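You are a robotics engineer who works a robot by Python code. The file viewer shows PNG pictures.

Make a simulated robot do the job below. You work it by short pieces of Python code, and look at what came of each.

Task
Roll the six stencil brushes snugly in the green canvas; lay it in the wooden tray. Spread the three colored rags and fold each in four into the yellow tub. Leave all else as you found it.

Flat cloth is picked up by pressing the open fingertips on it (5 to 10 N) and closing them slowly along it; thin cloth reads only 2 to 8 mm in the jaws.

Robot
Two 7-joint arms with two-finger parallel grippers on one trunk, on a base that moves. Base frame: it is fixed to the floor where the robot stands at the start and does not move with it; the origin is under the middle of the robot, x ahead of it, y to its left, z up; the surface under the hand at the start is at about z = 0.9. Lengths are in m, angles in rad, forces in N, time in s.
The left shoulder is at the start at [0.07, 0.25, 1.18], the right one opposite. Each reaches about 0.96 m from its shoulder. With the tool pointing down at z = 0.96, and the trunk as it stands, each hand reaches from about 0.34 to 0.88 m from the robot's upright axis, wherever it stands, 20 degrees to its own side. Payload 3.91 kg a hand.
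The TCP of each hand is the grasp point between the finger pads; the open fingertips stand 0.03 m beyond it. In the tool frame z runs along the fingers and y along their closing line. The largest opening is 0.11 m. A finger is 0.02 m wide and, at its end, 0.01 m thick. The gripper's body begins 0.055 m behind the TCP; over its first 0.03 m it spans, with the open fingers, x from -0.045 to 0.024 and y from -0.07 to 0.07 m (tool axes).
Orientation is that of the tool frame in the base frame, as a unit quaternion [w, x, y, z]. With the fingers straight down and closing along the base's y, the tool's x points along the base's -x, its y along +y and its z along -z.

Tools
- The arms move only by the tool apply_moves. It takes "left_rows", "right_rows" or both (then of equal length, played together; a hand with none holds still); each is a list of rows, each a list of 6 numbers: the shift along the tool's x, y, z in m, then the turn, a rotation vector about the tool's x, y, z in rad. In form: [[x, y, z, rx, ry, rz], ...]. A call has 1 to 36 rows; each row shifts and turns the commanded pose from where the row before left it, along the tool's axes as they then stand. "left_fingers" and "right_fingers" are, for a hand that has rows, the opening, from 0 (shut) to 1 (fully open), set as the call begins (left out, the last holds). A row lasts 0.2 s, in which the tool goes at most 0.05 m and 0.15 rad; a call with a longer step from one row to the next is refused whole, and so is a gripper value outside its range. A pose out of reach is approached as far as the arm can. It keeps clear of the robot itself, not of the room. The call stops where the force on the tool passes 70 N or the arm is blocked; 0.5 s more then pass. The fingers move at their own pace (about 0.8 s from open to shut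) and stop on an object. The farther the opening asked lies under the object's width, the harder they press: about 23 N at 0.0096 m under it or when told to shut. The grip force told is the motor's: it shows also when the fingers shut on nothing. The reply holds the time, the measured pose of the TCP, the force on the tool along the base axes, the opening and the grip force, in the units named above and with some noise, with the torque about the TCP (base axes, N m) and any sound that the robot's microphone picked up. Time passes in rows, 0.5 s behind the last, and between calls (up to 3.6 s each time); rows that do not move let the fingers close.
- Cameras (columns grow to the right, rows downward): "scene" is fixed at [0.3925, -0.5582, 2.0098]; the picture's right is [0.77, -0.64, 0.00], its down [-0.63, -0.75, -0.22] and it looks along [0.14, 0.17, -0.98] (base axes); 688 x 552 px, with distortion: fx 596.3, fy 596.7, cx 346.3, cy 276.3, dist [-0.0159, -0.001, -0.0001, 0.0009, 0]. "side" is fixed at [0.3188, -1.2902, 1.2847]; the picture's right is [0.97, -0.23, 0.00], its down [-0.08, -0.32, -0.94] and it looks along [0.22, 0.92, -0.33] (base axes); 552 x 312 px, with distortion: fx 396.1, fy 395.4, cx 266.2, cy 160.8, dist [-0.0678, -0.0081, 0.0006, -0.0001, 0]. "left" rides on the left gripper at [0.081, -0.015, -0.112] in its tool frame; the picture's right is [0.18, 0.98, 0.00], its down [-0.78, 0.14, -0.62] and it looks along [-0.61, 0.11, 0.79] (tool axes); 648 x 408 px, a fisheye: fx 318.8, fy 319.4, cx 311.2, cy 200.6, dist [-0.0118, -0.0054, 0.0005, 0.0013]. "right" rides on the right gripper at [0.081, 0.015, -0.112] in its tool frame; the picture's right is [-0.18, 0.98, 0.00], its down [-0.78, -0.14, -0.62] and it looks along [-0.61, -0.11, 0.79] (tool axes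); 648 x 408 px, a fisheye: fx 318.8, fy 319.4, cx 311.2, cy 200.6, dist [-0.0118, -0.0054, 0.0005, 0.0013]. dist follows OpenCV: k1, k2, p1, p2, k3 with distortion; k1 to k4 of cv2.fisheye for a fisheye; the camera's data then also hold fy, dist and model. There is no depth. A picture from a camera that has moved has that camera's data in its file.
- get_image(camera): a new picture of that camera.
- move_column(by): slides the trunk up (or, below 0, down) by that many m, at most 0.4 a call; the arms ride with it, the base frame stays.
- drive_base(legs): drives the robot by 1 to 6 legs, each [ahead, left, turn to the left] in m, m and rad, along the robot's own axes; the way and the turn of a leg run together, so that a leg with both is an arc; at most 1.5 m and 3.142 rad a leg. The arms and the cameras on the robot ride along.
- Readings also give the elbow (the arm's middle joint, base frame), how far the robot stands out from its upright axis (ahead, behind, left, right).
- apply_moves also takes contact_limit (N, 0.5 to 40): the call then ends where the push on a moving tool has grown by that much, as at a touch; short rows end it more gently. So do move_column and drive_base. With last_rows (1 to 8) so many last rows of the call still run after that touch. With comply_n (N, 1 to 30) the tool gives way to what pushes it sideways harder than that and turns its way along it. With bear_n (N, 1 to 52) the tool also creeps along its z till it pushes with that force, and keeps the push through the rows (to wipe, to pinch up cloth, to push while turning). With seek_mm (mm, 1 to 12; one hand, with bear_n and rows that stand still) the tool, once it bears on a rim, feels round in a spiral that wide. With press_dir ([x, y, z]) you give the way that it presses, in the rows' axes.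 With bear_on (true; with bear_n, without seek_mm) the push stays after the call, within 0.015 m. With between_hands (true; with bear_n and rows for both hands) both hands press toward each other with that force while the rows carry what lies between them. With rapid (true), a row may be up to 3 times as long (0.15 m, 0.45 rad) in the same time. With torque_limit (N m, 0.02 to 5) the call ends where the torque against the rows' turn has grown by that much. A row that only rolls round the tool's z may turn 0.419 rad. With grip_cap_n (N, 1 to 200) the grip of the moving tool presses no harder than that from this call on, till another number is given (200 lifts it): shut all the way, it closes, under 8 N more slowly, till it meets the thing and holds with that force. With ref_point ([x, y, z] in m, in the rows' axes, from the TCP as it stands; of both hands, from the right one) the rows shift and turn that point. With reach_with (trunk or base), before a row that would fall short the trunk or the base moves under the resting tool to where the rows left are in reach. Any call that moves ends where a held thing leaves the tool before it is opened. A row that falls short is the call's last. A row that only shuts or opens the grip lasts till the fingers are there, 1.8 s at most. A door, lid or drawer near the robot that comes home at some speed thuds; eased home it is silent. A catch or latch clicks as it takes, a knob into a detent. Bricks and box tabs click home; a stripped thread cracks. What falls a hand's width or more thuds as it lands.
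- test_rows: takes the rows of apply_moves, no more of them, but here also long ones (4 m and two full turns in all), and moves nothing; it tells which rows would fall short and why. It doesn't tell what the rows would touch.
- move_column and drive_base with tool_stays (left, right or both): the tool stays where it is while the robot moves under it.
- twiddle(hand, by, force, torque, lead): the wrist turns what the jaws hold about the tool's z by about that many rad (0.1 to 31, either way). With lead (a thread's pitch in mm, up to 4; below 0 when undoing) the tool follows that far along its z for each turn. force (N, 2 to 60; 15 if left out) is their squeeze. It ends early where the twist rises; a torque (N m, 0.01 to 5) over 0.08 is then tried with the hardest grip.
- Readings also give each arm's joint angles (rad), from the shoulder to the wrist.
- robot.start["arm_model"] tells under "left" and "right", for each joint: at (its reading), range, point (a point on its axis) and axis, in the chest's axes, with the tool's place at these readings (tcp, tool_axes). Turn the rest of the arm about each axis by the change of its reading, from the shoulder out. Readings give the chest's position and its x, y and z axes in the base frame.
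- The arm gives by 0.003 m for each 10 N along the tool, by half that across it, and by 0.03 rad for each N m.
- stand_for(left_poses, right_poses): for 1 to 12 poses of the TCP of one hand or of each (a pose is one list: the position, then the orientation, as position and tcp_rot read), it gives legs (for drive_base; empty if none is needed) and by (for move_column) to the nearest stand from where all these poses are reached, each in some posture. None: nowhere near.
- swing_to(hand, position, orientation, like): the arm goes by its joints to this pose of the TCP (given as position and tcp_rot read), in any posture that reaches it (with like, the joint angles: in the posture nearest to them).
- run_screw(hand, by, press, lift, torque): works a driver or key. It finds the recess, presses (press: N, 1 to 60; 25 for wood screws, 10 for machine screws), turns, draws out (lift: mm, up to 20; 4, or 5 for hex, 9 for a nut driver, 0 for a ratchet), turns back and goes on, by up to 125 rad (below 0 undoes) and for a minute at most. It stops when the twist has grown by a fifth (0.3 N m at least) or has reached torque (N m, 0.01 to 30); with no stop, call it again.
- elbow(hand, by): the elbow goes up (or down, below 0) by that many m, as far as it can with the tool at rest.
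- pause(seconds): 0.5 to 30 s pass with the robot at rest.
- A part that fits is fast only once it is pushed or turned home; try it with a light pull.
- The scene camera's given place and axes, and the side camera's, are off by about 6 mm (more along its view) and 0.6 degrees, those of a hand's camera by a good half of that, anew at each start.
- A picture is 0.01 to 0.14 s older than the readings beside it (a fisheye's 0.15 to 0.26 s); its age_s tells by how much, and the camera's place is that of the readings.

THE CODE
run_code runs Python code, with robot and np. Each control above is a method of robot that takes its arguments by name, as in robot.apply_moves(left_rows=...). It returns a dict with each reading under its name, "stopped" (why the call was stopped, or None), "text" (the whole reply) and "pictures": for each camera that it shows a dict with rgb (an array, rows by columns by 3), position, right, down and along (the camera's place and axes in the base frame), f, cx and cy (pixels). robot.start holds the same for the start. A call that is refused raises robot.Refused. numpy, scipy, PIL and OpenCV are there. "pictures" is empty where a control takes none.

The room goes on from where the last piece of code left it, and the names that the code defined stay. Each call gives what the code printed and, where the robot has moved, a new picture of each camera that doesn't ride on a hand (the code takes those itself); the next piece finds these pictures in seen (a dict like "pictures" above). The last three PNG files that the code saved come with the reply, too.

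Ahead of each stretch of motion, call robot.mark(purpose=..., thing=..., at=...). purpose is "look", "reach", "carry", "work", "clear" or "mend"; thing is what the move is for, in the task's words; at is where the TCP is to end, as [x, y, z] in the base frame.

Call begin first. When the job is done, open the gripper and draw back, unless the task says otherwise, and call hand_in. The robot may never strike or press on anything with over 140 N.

Request:
begin()

```text
The code runs in /workdir/runs/start0.
time: 0.0
left_position: [0.5892, -0.0272, 1.2374]
left_tcp_rot: [0.001, 0.001, 1.0, -0.003]
left_wrist_force: [0.0, 0.0, 0.0]
left_ft_torque: [0.0, 0.0, 0.0]
left_grip_width: 0.1101
left_gripper_force: 0.1
left_joint angles: [2.084, 0.182, -1.663, 1.318, -1.084, 1.689, -1.998]
left_elbow: [0.4168, 0.302, 1.3731]
right_position: [0.4274, -0.5609, 1.0988]
right_tcp_rot: [-0.003, -0.003, 1.0, 0.002]
right_wrist_force: [0.0, 0.0, 0.0]
right_ft_torque: [0.0, 0.0, 0.0]
right_grip_width: 0.1101
right_gripper_force: 0.0
right_joint angles: [-0.01, 1.51, 0.361, 1.894, 1.628, -1.925, 0.316]
right_elbow: [0.0888, -0.65, 1.1629]
trunk travel left (down, up): [-0.615, 0.325]
robot x, y, heading: [0.0047, 0.0027, 0.003]
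stands out: [0.64, 0.29, 0.37, 0.72]
chest position: [0.0037, -0.0023, 1.1798]
chest axes: [[1.0, 0.0001, -0.0033], [-0.0001, 1.0, 0.002], [0.0033, -0.002, 1.0]]
at 0 s; pictures: scene, side
```

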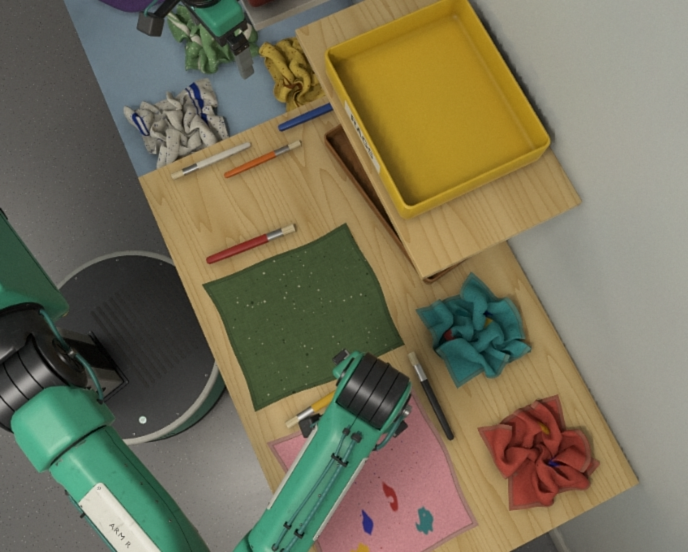

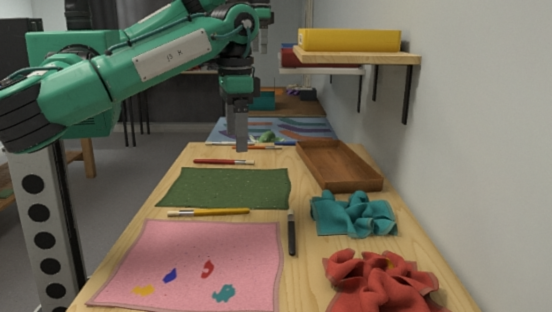

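```python
import numpy as np, cv2
from PIL import Image
print(robot.start.keys())
for k,v in robot.start.items():
    if k not in('pictures','text'): print(k, v)
for c in ['scene','side','left','right']:
    r=robot.get_image(camera=c)
    p=r['pictures'][c]
    print(c,{k:v for k,v in p.items() if k!='rgb'})
    im=Image.fromarray(p['rgb'])
    im=im.resize((im.width*2,im.height*2),Image.LANCZOS)
    im.save(f'{c}0.png')
print([m for m in dir(robot) if not m.startswith('_')])
```

```text
dict_keys(['stopped', 'text', 'time', 'left_position', 'left_tcp_rot', 'left_wrist_force', 'left_ft_torque', 'left_grip_width', 'left_gripper_force', 'left_joint angles', 'left_elbow', 'right_position', 'right_tcp_rot', 'right_wrist_force', 'right_ft_torque', 'right_grip_width', 'right_gripper_force', 'right_joint angles', 'right_elbow', 'trunk travel left (down, up)', 'robot x, y, heading', 'stands out', 'chest position', 'chest axes', 'pictures', 'arm_model'])
stopped None
time 0.0
left_position [0.5892, -0.0272, 1.2374]
left_tcp_rot [0.001, 0.001, 1.0, -0.003]
left_wrist_force [0.0, 0.0, 0.0]
left_ft_torque [0.0, 0.0, 0.0]
left_grip_width 0.1101
left_gripper_force 0.1
left_joint angles [2.084, 0.182, -1.663, 1.318, -1.084, 1.689, -1.998]
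left_elbow [0.4168, 0.302, 1.3731]
right_position [0.4274, -0.5609, 1.0988]
right_tcp_rot [-0.003, -0.003, 1.0, 0.002]
right_wrist_force [0.0, 0.0, 0.0]
right_ft_torque [0.0, 0.0, 0.0]
right_grip_width 0.1101
right_gripper_force 0.0
right_joint angles [-0.01, 1.51, 0.361, 1.894, 1.628, -1.925, 0.316]
right_elbow [0.0888, -0.65, 1.1629]
trunk travel left (down, up) [-0.615, 0.325]
robot x, y, heading [0.0047, 0.0027, 0.003]
stands out [0.64, 0.29, 0.37, 0.72]
chest position [0.0037, -0.0023, 1.1798]
chest axes [[1.0, 0.0001, -0.0033], [-0.0001, 1.0, 0.002], [0.0033, -0.002, 1.0]]
arm_model {'left': {'at': [2.08375, 0.18117, -1.66365, 1.31807, -1.08385, 1.69, -1.99805], 'range': [[-1.15192, 2.96706], [-0.40143, 2.56563], [-2.56563, 2.56563], [0.03491, 2.51327], [-2.86234, 2.86234], [-2.00713, 2.00713], [-3.00197, 3.00197]], 'point': [[0.0661, 0.1768, 0.0002], [0.0661, 0.2524, 0.0], [0.1688, 0.2741, 0.0583], [0.4123, 0.3052, 0.1943], [0.4763, 0.2067, 0.2192], [0.5793, -0.0205, 0.2521], [0.5798, -0.021, 0.1971]], 'axis': [[0.0, -1.0, 0.002], [-0.4936, 0.0017, 0.8697], [-0.8554, -0.1811, -0.4852], [0.477, 0.0895, -0.8743], [-0.4092, 0.903, -0.1308], [0.9106, 0.4132, 0.004], [-0.0086, 0.0093, 0.9999]], 'slides': [False, False, False, False, False, False, False], 'tcp': [0.5809, -0.0223, 0.0621], 'tool_axes': [[-1.0, 0.0012, -0.0086], [0.0012, 1.0, -0.0092], [0.0086, -0.0093, -0.9999]]}, 'right': {'at': [-0.01012, 1.51006, 0.36181, 1.89316, 1.62839, -1.92457, 0.3166], 'range': [[-1.15192, 2.96706], [-0.40143, 2.56563], [-2.56563, 2.56563], [0.03491, 2.51327], [-2.86234, 2.86234], [-2.00713, 2.00713], [-3.00197, 3.00197]], 'point': [[0.0661, -0.172, 0.0009], [0.0661, -0.2476, 0.001], [0.0661, -0.3674, -0.006], [0.0847, -0.6474, -0.0155], [0.196, -0.6313, 0.0268], [0.4198, -0.5567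, 0.1142], [0.4198, -0.5567, 0.0592]], 'axis': [[0.0, -1.0, 0.002], [-1.0, 0.0, 0.0069], [-0.0004, -0.9983, -0.0586], [-0.3475, -0.0548, 0.9361], [0.8895, 0.2966, 0.3476], [0.3162, -0.9487, 0.0003], [0.0012, 0.0001, -1.0]], 'slides': [False, False, False, False, False, False, False], 'tcp': [0.42, -0.5567, -0.0758], 'tool_axes': [[-1.0, -0.0052, -0.0012], [-0.0052, 1.0, 0.0001], [0.0012, 0.0001, -1.0]]}}
scene {'position': array([ 0.3925, -0.5582,  2.0098]), 'right': array([ 0.7665, -0.6422,  0.    ]), 'down': array([-0.6264, -0.7476, -0.2207]), 'along': array([ 0.1417,  0.1692, -0.9753]), 'f': 596.3, 'cx': 346.3, 'cy': 276.3, 'fy': 596.7, 'dist': array([-0.0159, -0.001 , -0.0001,  0.0009,  0.    ]), 'model': 'radial', 'age_s': 0.096}
side {'position': array([ 0.3188, -1.2902,  1.2847]), 'right': array([ 0.9722, -0.2342,  0.    ]), 'down': array([-0.0773, -0.3208, -0.944 ]), 'along': array([ 0.2211,  0.9177, -0.3299]), 'f': 396.1, 'cx': 266.2, 'cy': 160.8, 'fy': 395.4, 'dist': array([-0.0678, -0.0081,  0.0006, -0.0001,  0.    ]), 'model': 'radial', 'age_s': 0.08}
left {'position': array([ 0.5075, -0.0411,  1.35  ]), 'right': array([-0.1762,  0.9844, -0.0045]), 'down': array([0.774 , 0.1413, 0.6172]), 'along': array([ 0.6081,  0.1052, -0.7868]), 'f': 318.8, 'cx': 311.2, 'cy': 200.6, 'fy': 319.4, 'dist': array([-0.0118, -0.0054,  0.0005,  0.0013]), 'model': 'fisheye', 'age_s': 0.19}
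right {'position': array([ 0.3468, -0.5466,  1.2111]), 'right': array([0.1737, 0.9848, 0.0043]), 'down': array([ 0.7789, -0.14  ,  0.6113]), 'along': array([ 0.6026, -0.1029, -0.7914]), 'f': 318.8, 'cx': 311.2, 'cy': 200.6, 'fy': 319.4, 'dist': array([-0.0118, -0.0054,  0.0005,  0.0013]), 'model': 'fisheye', 'age_s': 0.177}
['Refused', 'start']
at 0 s; pictures: side0.png, left0.png, right0.png
```

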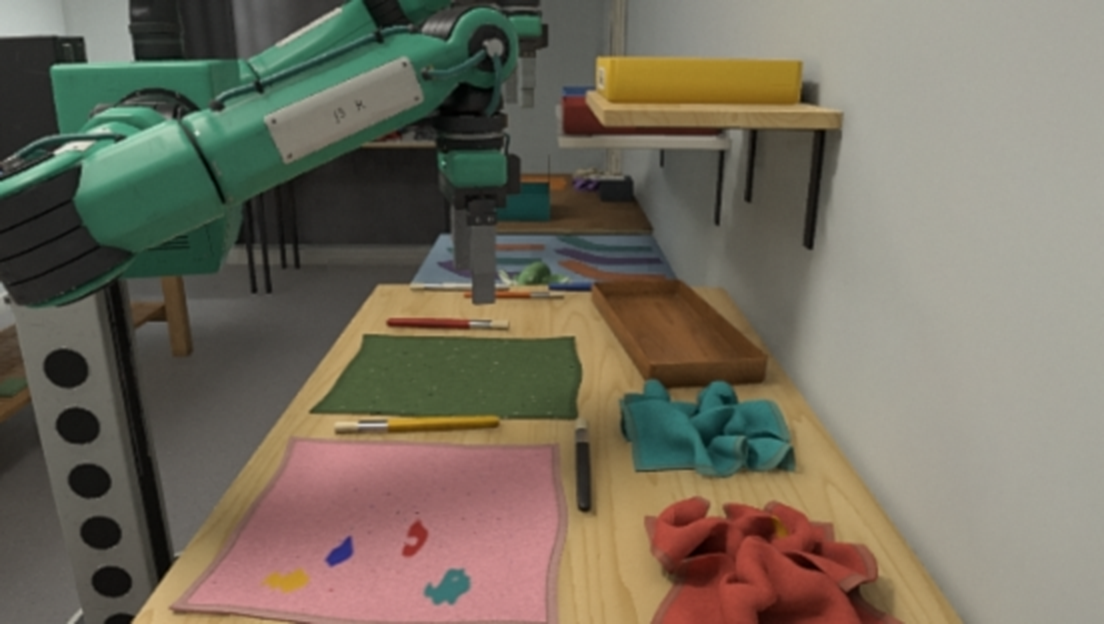

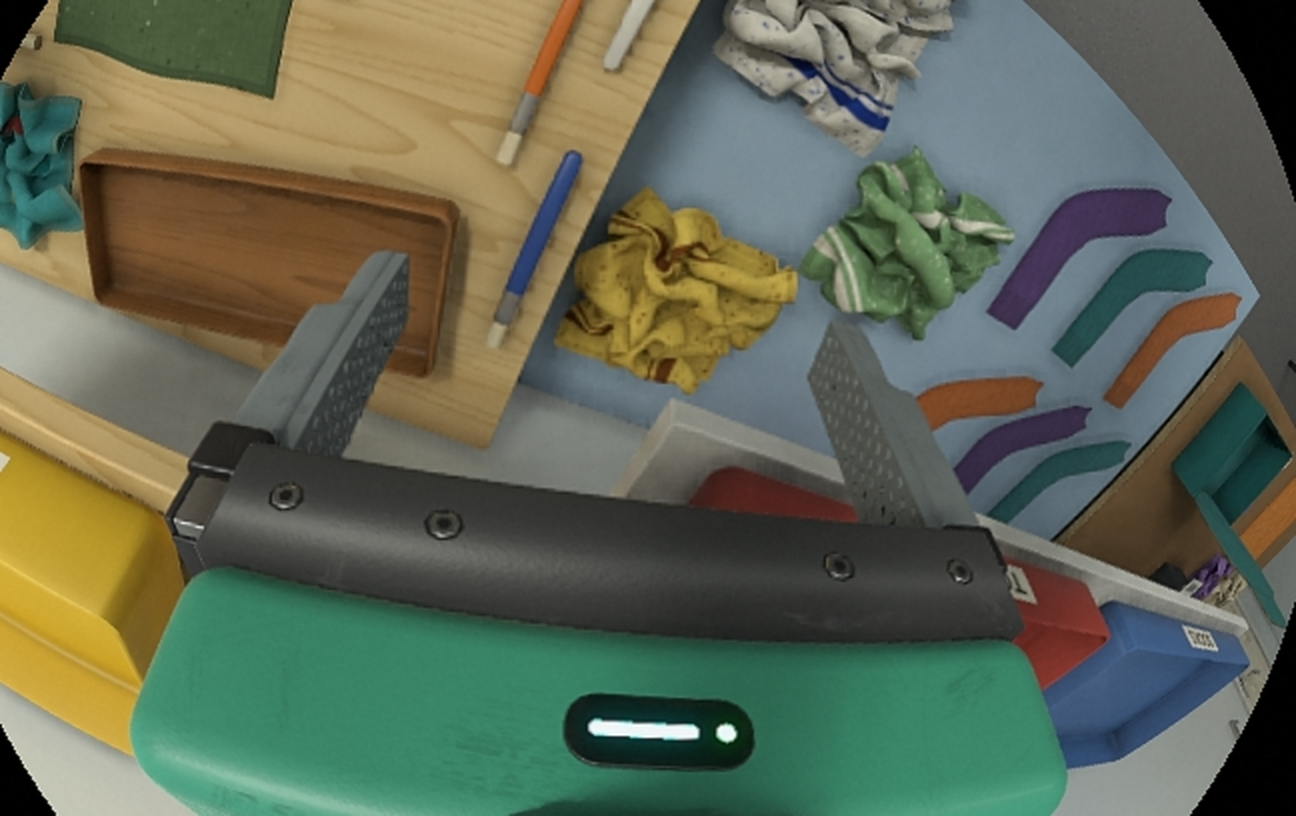

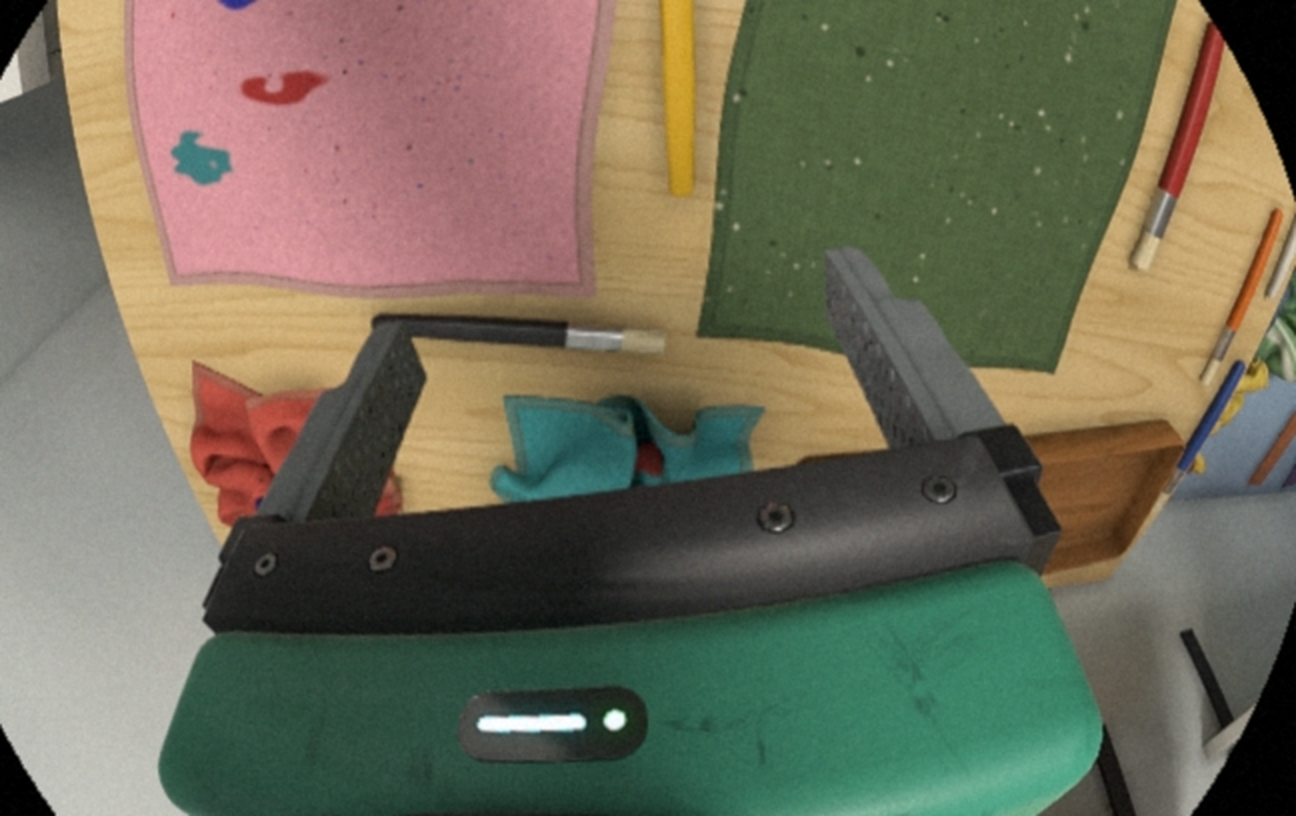

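View /workdir/runs/start0/scene0.png

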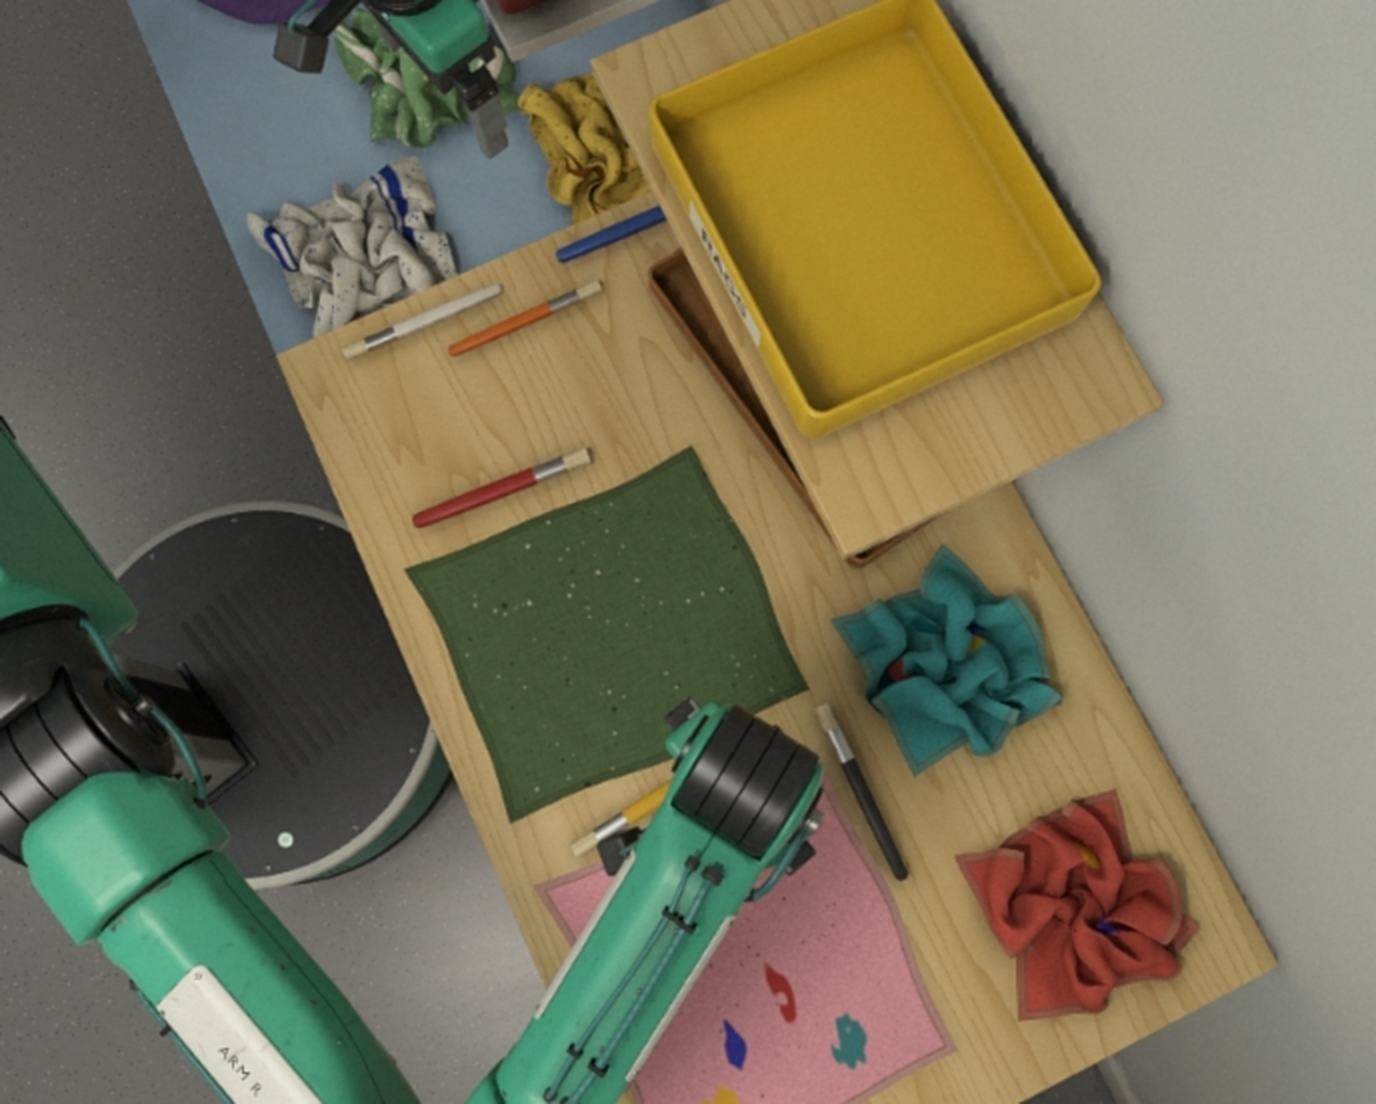

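```python
from scipy.spatial.transform import Rotation as Rot
def camR(p):
    return np.array([p['right'],p['down'],p['along']])
def project(p,P):
    P=np.asarray(P,float).reshape(-1,3)
    c=(P-p['position'])@camR(p).T
    d=p['dist']
    if p['model']=='fisheye':
        r=np.hypot(c[:,0],c[:,1]); th=np.arctan2(r,c[:,2])
        thd=th*(1+d[0]*th**2+d[1]*th**4+d[2]*th**6+d[3]*th**8)
        s=thd/np.maximum(r,1e-9)
        x=c[:,0]*s;y=c[:,1]*s
        bad=th>1.35
    else:
        x0=c[:,0]/c[:,2];y0=c[:,1]/c[:,2];r2=x0*x0+y0*y0
        k=1+d[0]*r2+d[1]*r2**2+d[4]*r2**3
        x=x0*k+2*d[2]*x0*y0+d[3]*(r2+2*x0*x0)
        y=y0*k+d[2]*(r2+2*y0*y0)+2*d[3]*x0*y0
        bad=(c[:,2]<=0)|(r2>1.5)
    uv=np.stack([p['f']*x+p['cx'],p['fy']*y+p['cy']],1)
    uv[bad]=-1e4
    return uv
def ray(p,u,v):
    K=np.array([[p['f'],0,p['cx']],[0,p['fy'],p['cy']],[0,0,1]])
    if p['model']=='fisheye':
        x=(u-p['cx'])/p['f'];y=(v-p['cy'])/p['fy'];thd=np.hypot(x,y);d=p['dist'];th=thd
        for _ in range(20):
            th=thd/(1+d[0]*th**2+d[1]*th**4+d[2]*th**6+d[3]*th**8)
        c=np.array([x/max(thd,1e-9)*np.sin(th),y/max(thd,1e-9)*np.sin(th),np.cos(th)])
    else:
        q=cv2.undistortPoints(np.array([[[u,v]]],float),K,np.array(p['dist']))[0,0]
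        c=np.array([q[0],q[1],1]);c/=np.linalg.norm(c)
    return camR(p).T@c
def hit(p,u,v,z=0.9):
    d=ray(p,u,v);t=(z-p['position'][2])/d[2]
    return p['position']+t*d
def tri(obs):
    A=np.zeros((3,3));b=np.zeros(3)
    for p,u,v in obs:
        d=ray(p,u,v);M=np.eye(3)-np.outer(d,d);A+=M;b+=M@p['position']
    X=np.linalg.solve(A,b)
    return X,[np.linalg.norm(np.cross(X-p['position'],ray(p,u,v))) for p,u,v in obs]
def ortho(p,x0,x1,y0,y1,z=0.9,s=1000,grid=0.05,name=None,marks=()):
    # image: up = +x, left = +y
    W=int((y1-y0)*s);H=int((x1-x0)*s)
    yy=y1-(np.arange(W)+0.5)/s;xx=x1-(np.arange(H)+0.5)/s
    X,Y=np.meshgrid(xx,yy,indexing='ij')
    uv=project(p,np.stack([X.ravel(),Y.ravel(),np.full(X.size,z)],1)).astype(np.float32).reshape(H,W,2)
    im=cv2.remap(p['rgb'],uv[...,0],uv[...,1],cv2.INTER_CUBIC)
    raw=im.copy()
    if grid:
        ov=im.copy()
        for x in np.arange(np.ceil(x0/grid),x1/grid)*grid:
            r=int((x1-x)*s);cv2.line(ov,(0,r),(W,r),(255,255,255),1)
        for y in np.arange(np.ceil(y0/grid),y1/grid)*grid:
            c=int((y1-y)*s);cv2.line(ov,(c,0),(c,H),(255,255,255),1)
        im=cv2.addWeighted(ov,0.3,im,0.7,0)
        for x in np.arange(np.ceil(x0/grid),x1/grid)*grid:
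            r=int((x1-x)*s);cv2.putText(im,f'{x:.2f}',(2,r-2),0,0.42,(0,0,255),1,cv2.LINE_AA)
        for y in np.arange(np.ceil(y0/grid),y1/grid)*grid:
            c=int((y1-y)*s);cv2.putText(im,f'{y:.2f}',(c-20,12),0,0.42,(0,0,255),1,cv2.LINE_AA)
    for m in marks:
        cv2.drawMarker(im,(int((y1-m[1])*s),int((x1-m[0])*s)),(255,0,255),cv2.MARKER_CROSS,12,1)
    if name: Image.fromarray(im).save(name)
    return raw
def pic(c):
    return robot.get_image(camera=c)['pictures'][c]
def picavg(c,n=4):
    ps=[pic(c) for _ in range(n)]
    p=dict(ps[-1]);p['rgb']=np.mean([q['rgb'].astype(float) for q in ps],0).round().astype(np.uint8)
    return p
def show(p,name,box=None,k=2):
    im=Image.fromarray(p['rgb'])
    if box: im=im.crop(box)
    im.resize((int(im.width*k),int(im.height*k)),Image.LANCZOS).save(name)
P0={c:picavg(c) for c in ['scene','side','left','right']}
ortho(P0['scene'],0.15,0.9,-1.0,0.15,s=1200,name='a.png')
ortho(P0['right'],0.15,0.9,-1.0,0.15,s=1200,name='b.png')
ortho(P0['left'],0.15,0.9,-1.0,0.15,s=1200,name='c.png')
```

```text
at 0 s; pictures: a.png, b.png, c.png
```

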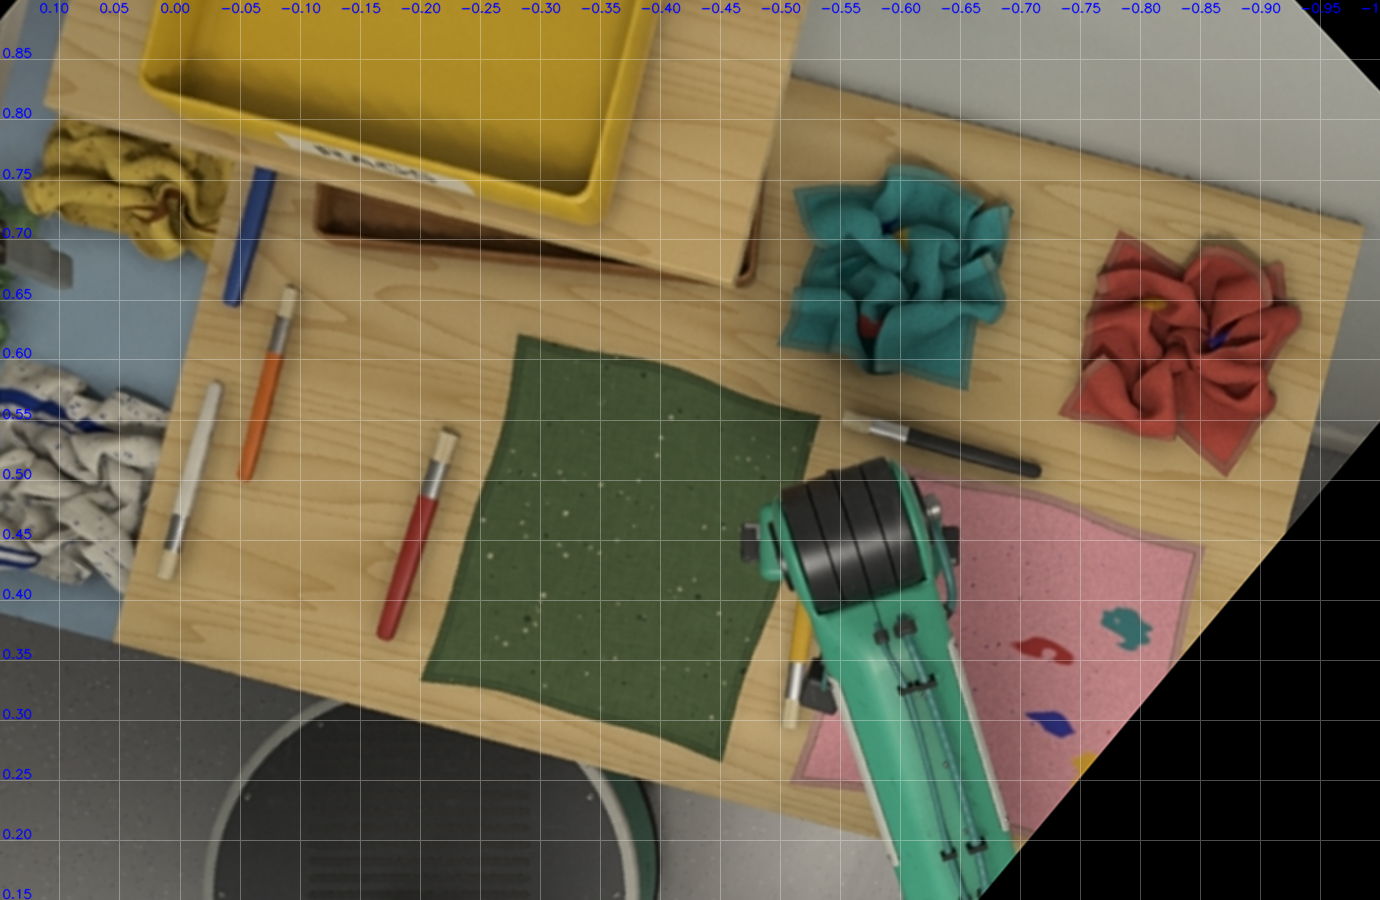

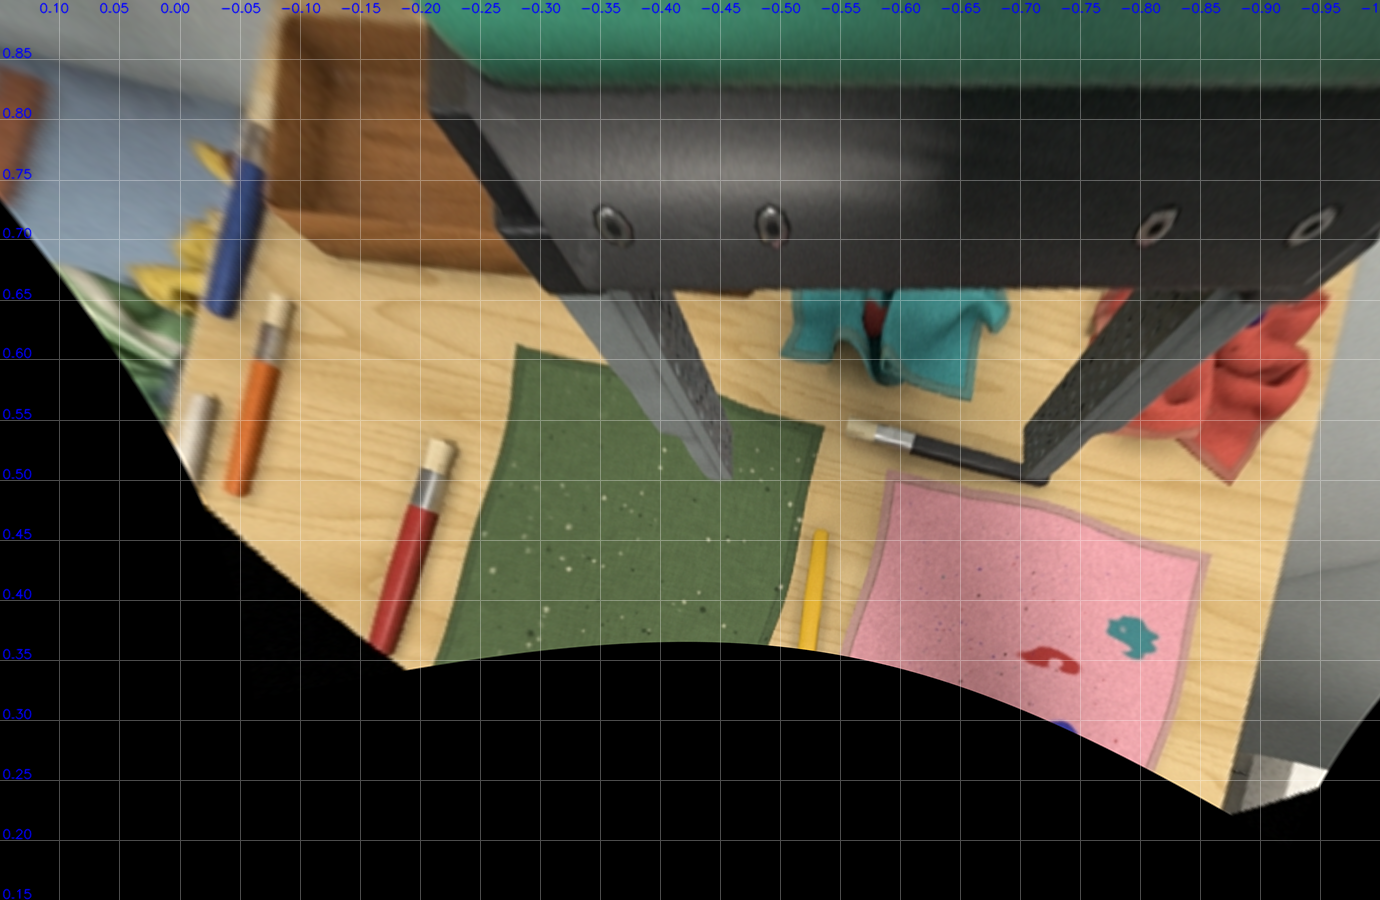

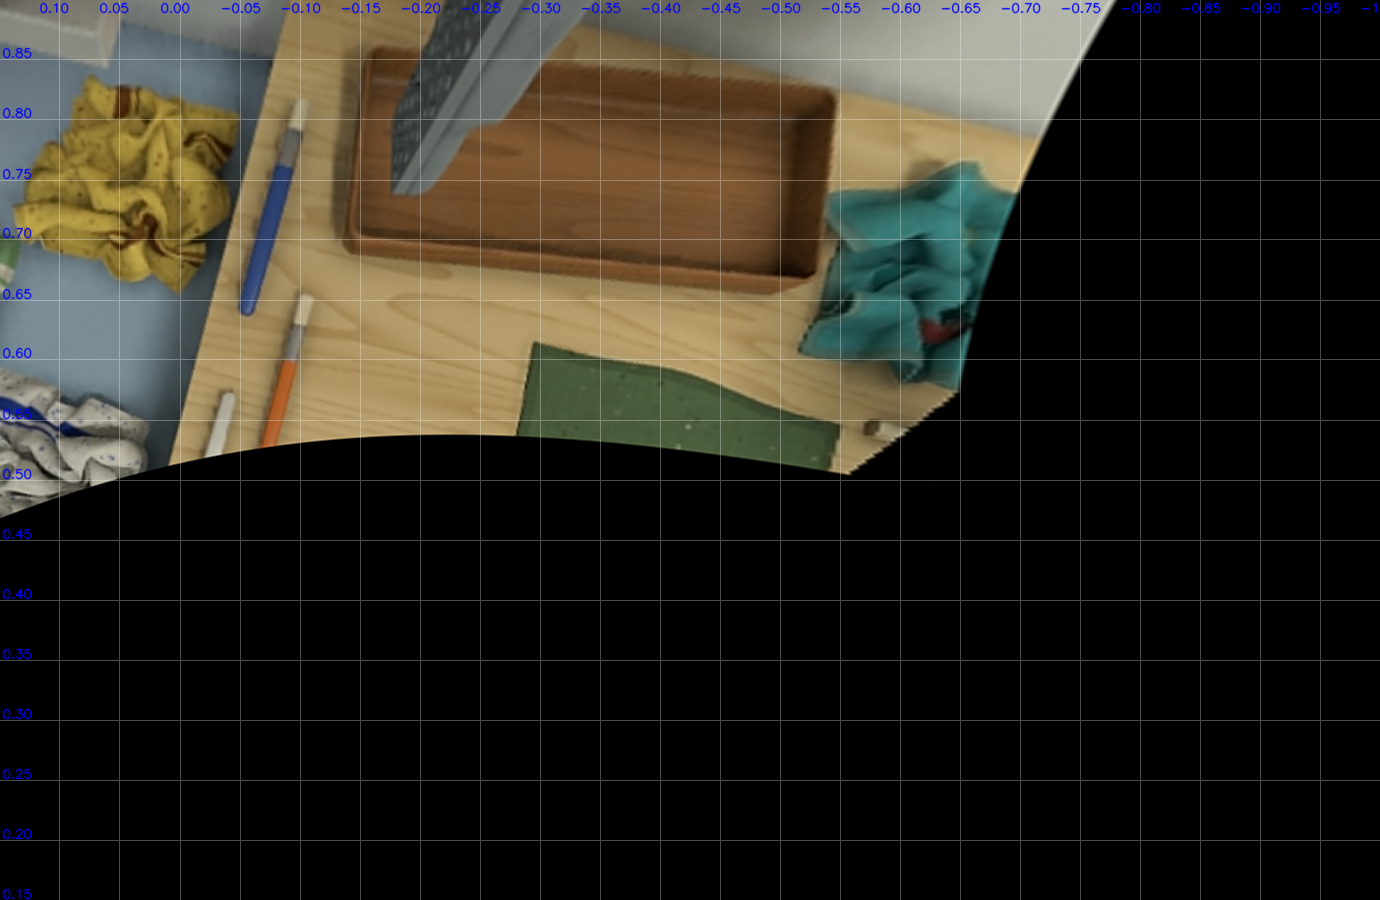

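```python
S,D,L,R_=P0['scene'],P0['side'],P0['left'],P0['right']
show(S,'a.png',(280,0,620,320),4)
show(D,'b.png',(260,10,460,210),6)
def T2(*obs):
    return tri([(p,u/2-0.25,v/2-0.25) for p,u,v in obs])
for n,o in dict(shelfFR=[(S,851,556),(D,605,110)],shelfBR=[(S,1162,404),(D,841,111)],shelfFL=[(S,592,60),(D,587,92)],tubFR=[(S,812,430),(D,607,58)],tubBR=[(S,1100,285),(D,802,61)],
   canvFarL=[(S,692,446),(D,575,337),(L,273,98),(R_,1054,373)],canvFarR=[(S,808,690),(D,577,418),(R_,697,337),(L,54,41)],canvNL=[(S,405,569),(D,365,335)],canvNR=[(S,511,823),(D,309,413)],
   trayFL=[(S,651,272),(D,592,284),(L,455,205)],trayFR=[(S,858,566),(D,640,365),(L,82,160)],trayBR=[(D,768,356),(L,97,303)],trayBL=[(D,678,280),(L,432,375)]).items():
    X,e=T2(*o);print(n,X.round(4),np.round(e,4))
```

```text
shelfFR [ 0.5874 -0.492   1.2237] [0.0002 0.0002]
shelfBR [ 0.8258 -0.5505  1.2248] [0.0009 0.0009]
shelfFL [ 0.6943 -0.0816  1.2198] [0.0015 0.0015]
tubFR [ 0.612  -0.4178  1.2743] [0.0013 0.0013]
tubBR [ 0.827  -0.4648  1.2732] [0.0011 0.0011]
canvFarL [ 0.6165 -0.287   0.9018] [0.0055 0.0064 0.0066 0.0075]
canvFarR [ 0.5475 -0.5386  0.9028] [0.0058 0.0039 0.004  0.0061]
canvNL [ 0.3334 -0.1994  0.8935] [0.0004 0.0004]
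canvNR [ 0.2634 -0.4518  0.8961] [0.0015 0.0015]
trayFL [ 0.6923 -0.1316  0.9257] [0.0091 0.0028 0.0106]
trayFR [ 0.6511 -0.4809  0.9344] [0.0066 0.0089 0.0045]
trayBR [ 0.7983 -0.5046  0.9362] [0.001 0.001]
trayBL [ 0.8356 -0.1483  0.9268] [0.0002 0.0002]
at 0 s; pictures: a.png, b.png
```

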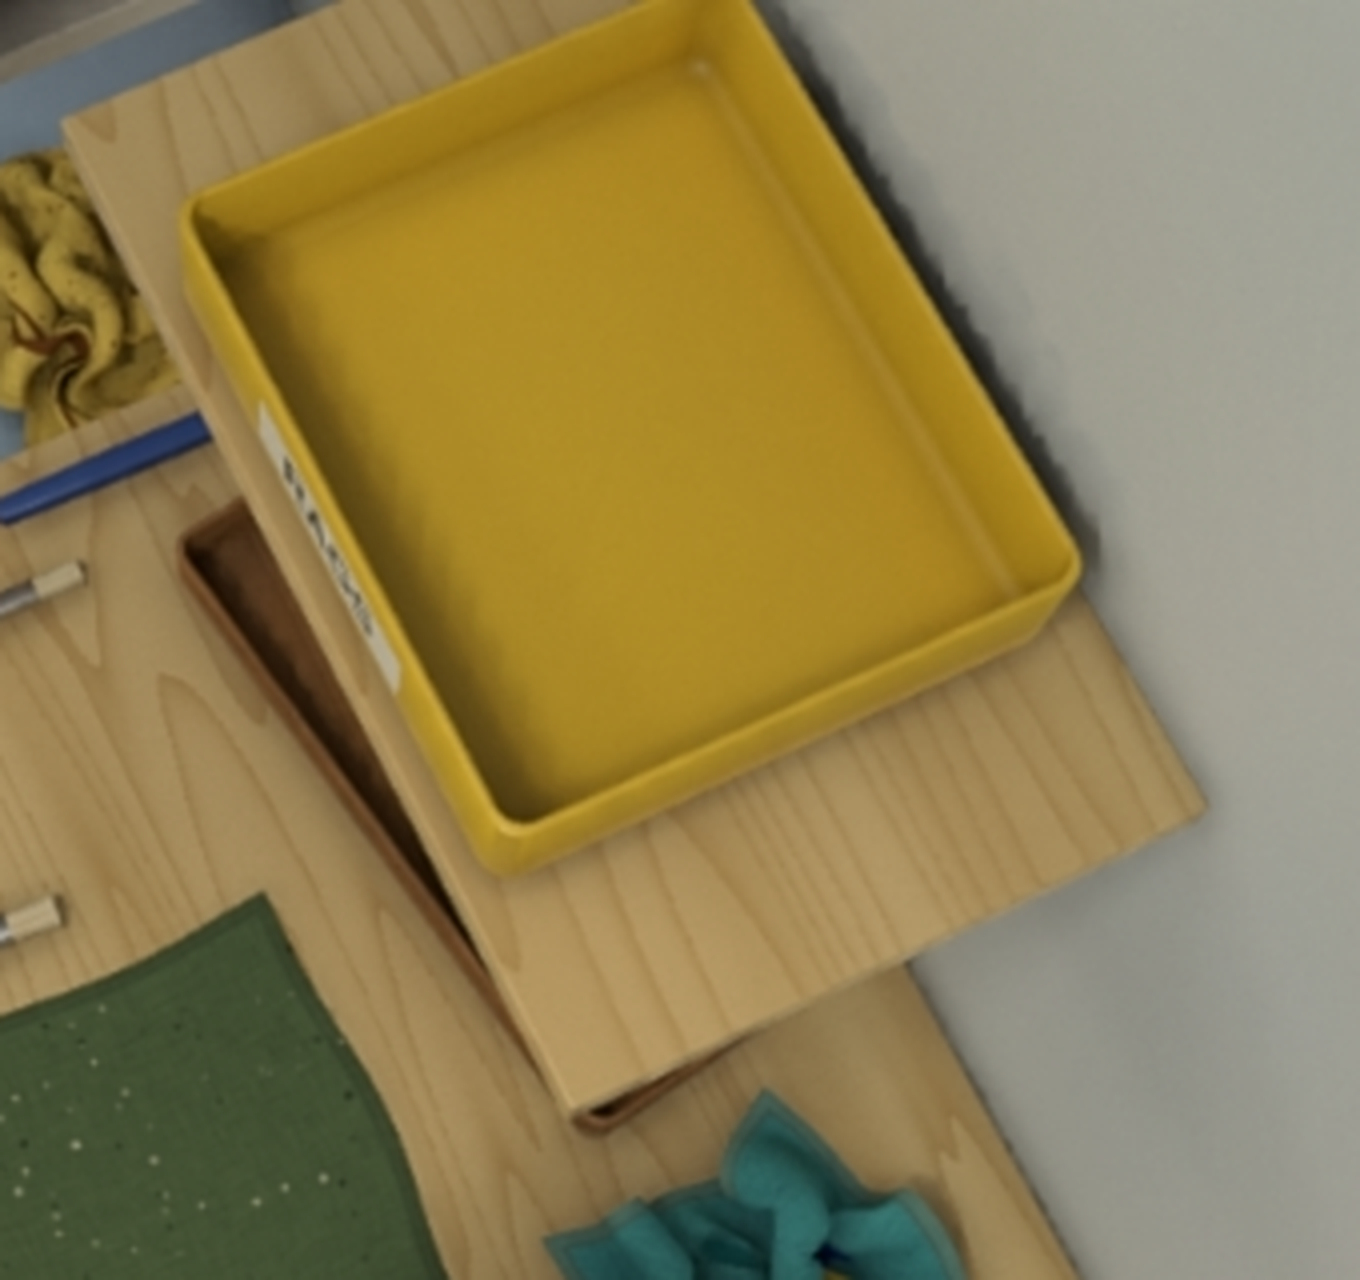

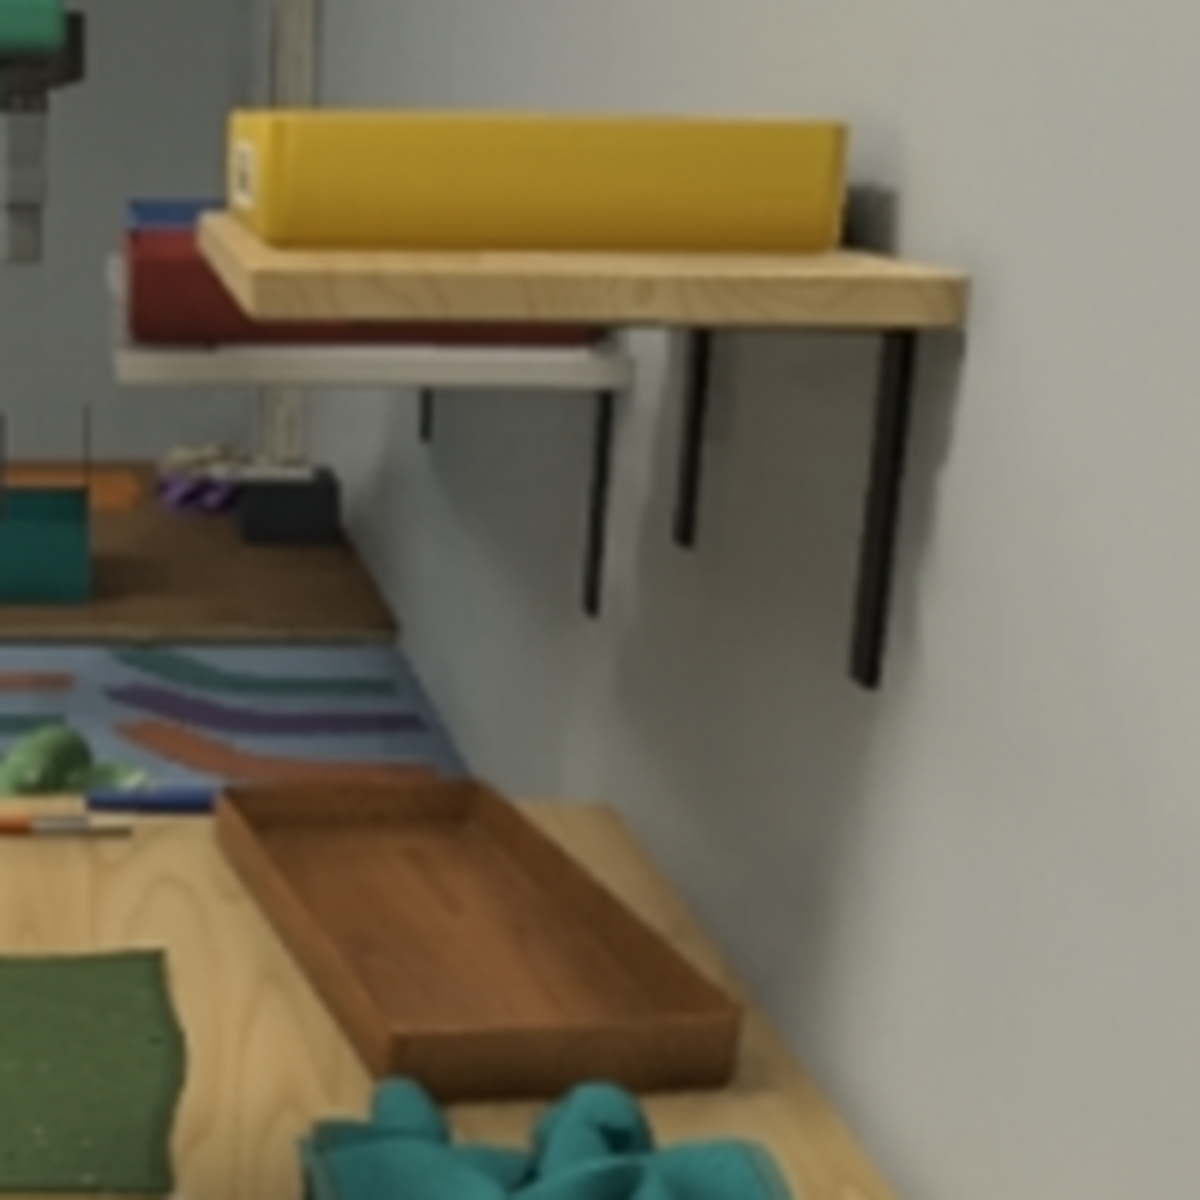

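```python
A=np.radians(14.5)
RT=Rot.from_euler('z',-A).as_matrix()   # bench -> base
def B(p): return RT@np.asarray(p,float)
def Tb(p): return RT.T@np.asarray(p,float)
RD=np.diag([-1.,1,-1])
def rx(a): return Rot.from_euler('x',a,degrees=True).as_matrix()
def ry(a): return Rot.from_euler('y',a,degrees=True).as_matrix()
def rz(a): return Rot.from_euler('z',a,degrees=True).as_matrix()
def ori(yaw=0,pitch=0,roll=0):
    # bench frame. pitch>0: body leans to +u ; roll>0: body leans to +v
    return ry(pitch)@rx(-roll)@rz(yaw)@RD
def q2R(q): return Rot.from_quat([q[1],q[2],q[3],q[0]]).as_matrix()
def R2q(R):
    q=Rot.from_matrix(R).as_quat();return [q[3],q[0],q[1],q[2]]
TIP=0.03
ST=dict(robot.start)
def upd(r):
    for k,v in r.items():
        if k not in('pictures',): ST[k]=v
    return r
def pose(h):
    R=RT.T@q2R(ST[h+'_tcp_rot']);p=Tb(ST[h+'_position'])
    return p+R[:,2]*TIP,R     # fingertip centre, bench frame
def orthoT(p,u0,u1,v0,v1,z=0.9,s=1500,grid=0.05,name=None,marks=(),gain=1.0):
    q=dict(p)
    for k in('position','right','down','along'): q[k]=Tb(p[k])
    if gain!=1: q['rgb']=np.clip(p['rgb']*float(gain),0,255).astype(np.uint8)
    return ortho(q,u0,u1,v0,v1,z,s,grid,name,marks)
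def hitT(p,u,v,z=0.9): return Tb(hit(p,u,v,z))
AM=robot.start['arm_model']
def fk(h,q,chest=None,axes=None):
    m=AM[h];R=np.eye(3);t=np.zeros(3);pts=[];axs=[]
    for i in range(7):
        a=np.array(m['axis'][i]);a/=np.linalg.norm(a);c=np.array(m['point'][i])
        pts.append(R@c+t);axs.append(R@a)
        Ri=Rot.from_rotvec(a*(q[i]-m['at'][i])).as_matrix()
        t=R@(c-Ri@c)+t;R=R@Ri
    return R@np.array(m['tcp'])+t,R@np.array(m['tool_axes']).T,np.array(pts),np.array(axs)
for h in('left','right'):
    p,R,pts,ax=fk(h,ST[h+'_joint angles']);print(h,p,np.linalg.norm(np.diff(pts,axis=0),axis=1).round(3))
orthoT(S,0.3,0.95,-0.8,0.2,z=0.907,s=1400,name='a.png')
orthoT(S,0.35,0.85,-0.15,0.2,z=0.907,s=2400,name='b.png')
orthoT(R_,0.35,0.85,-0.65,0.0,z=0.907,s=2000,name='c.png')
```

```text
left [ 0.58111411 -0.02218572  0.06256856] [0.076 0.12  0.281 0.12  0.252 0.055]
right [ 0.41983752 -0.55652441 -0.07607327] [0.076 0.12  0.281 0.12  0.252 0.055]
at 0 s; pictures: a.png, b.png, c.png
```

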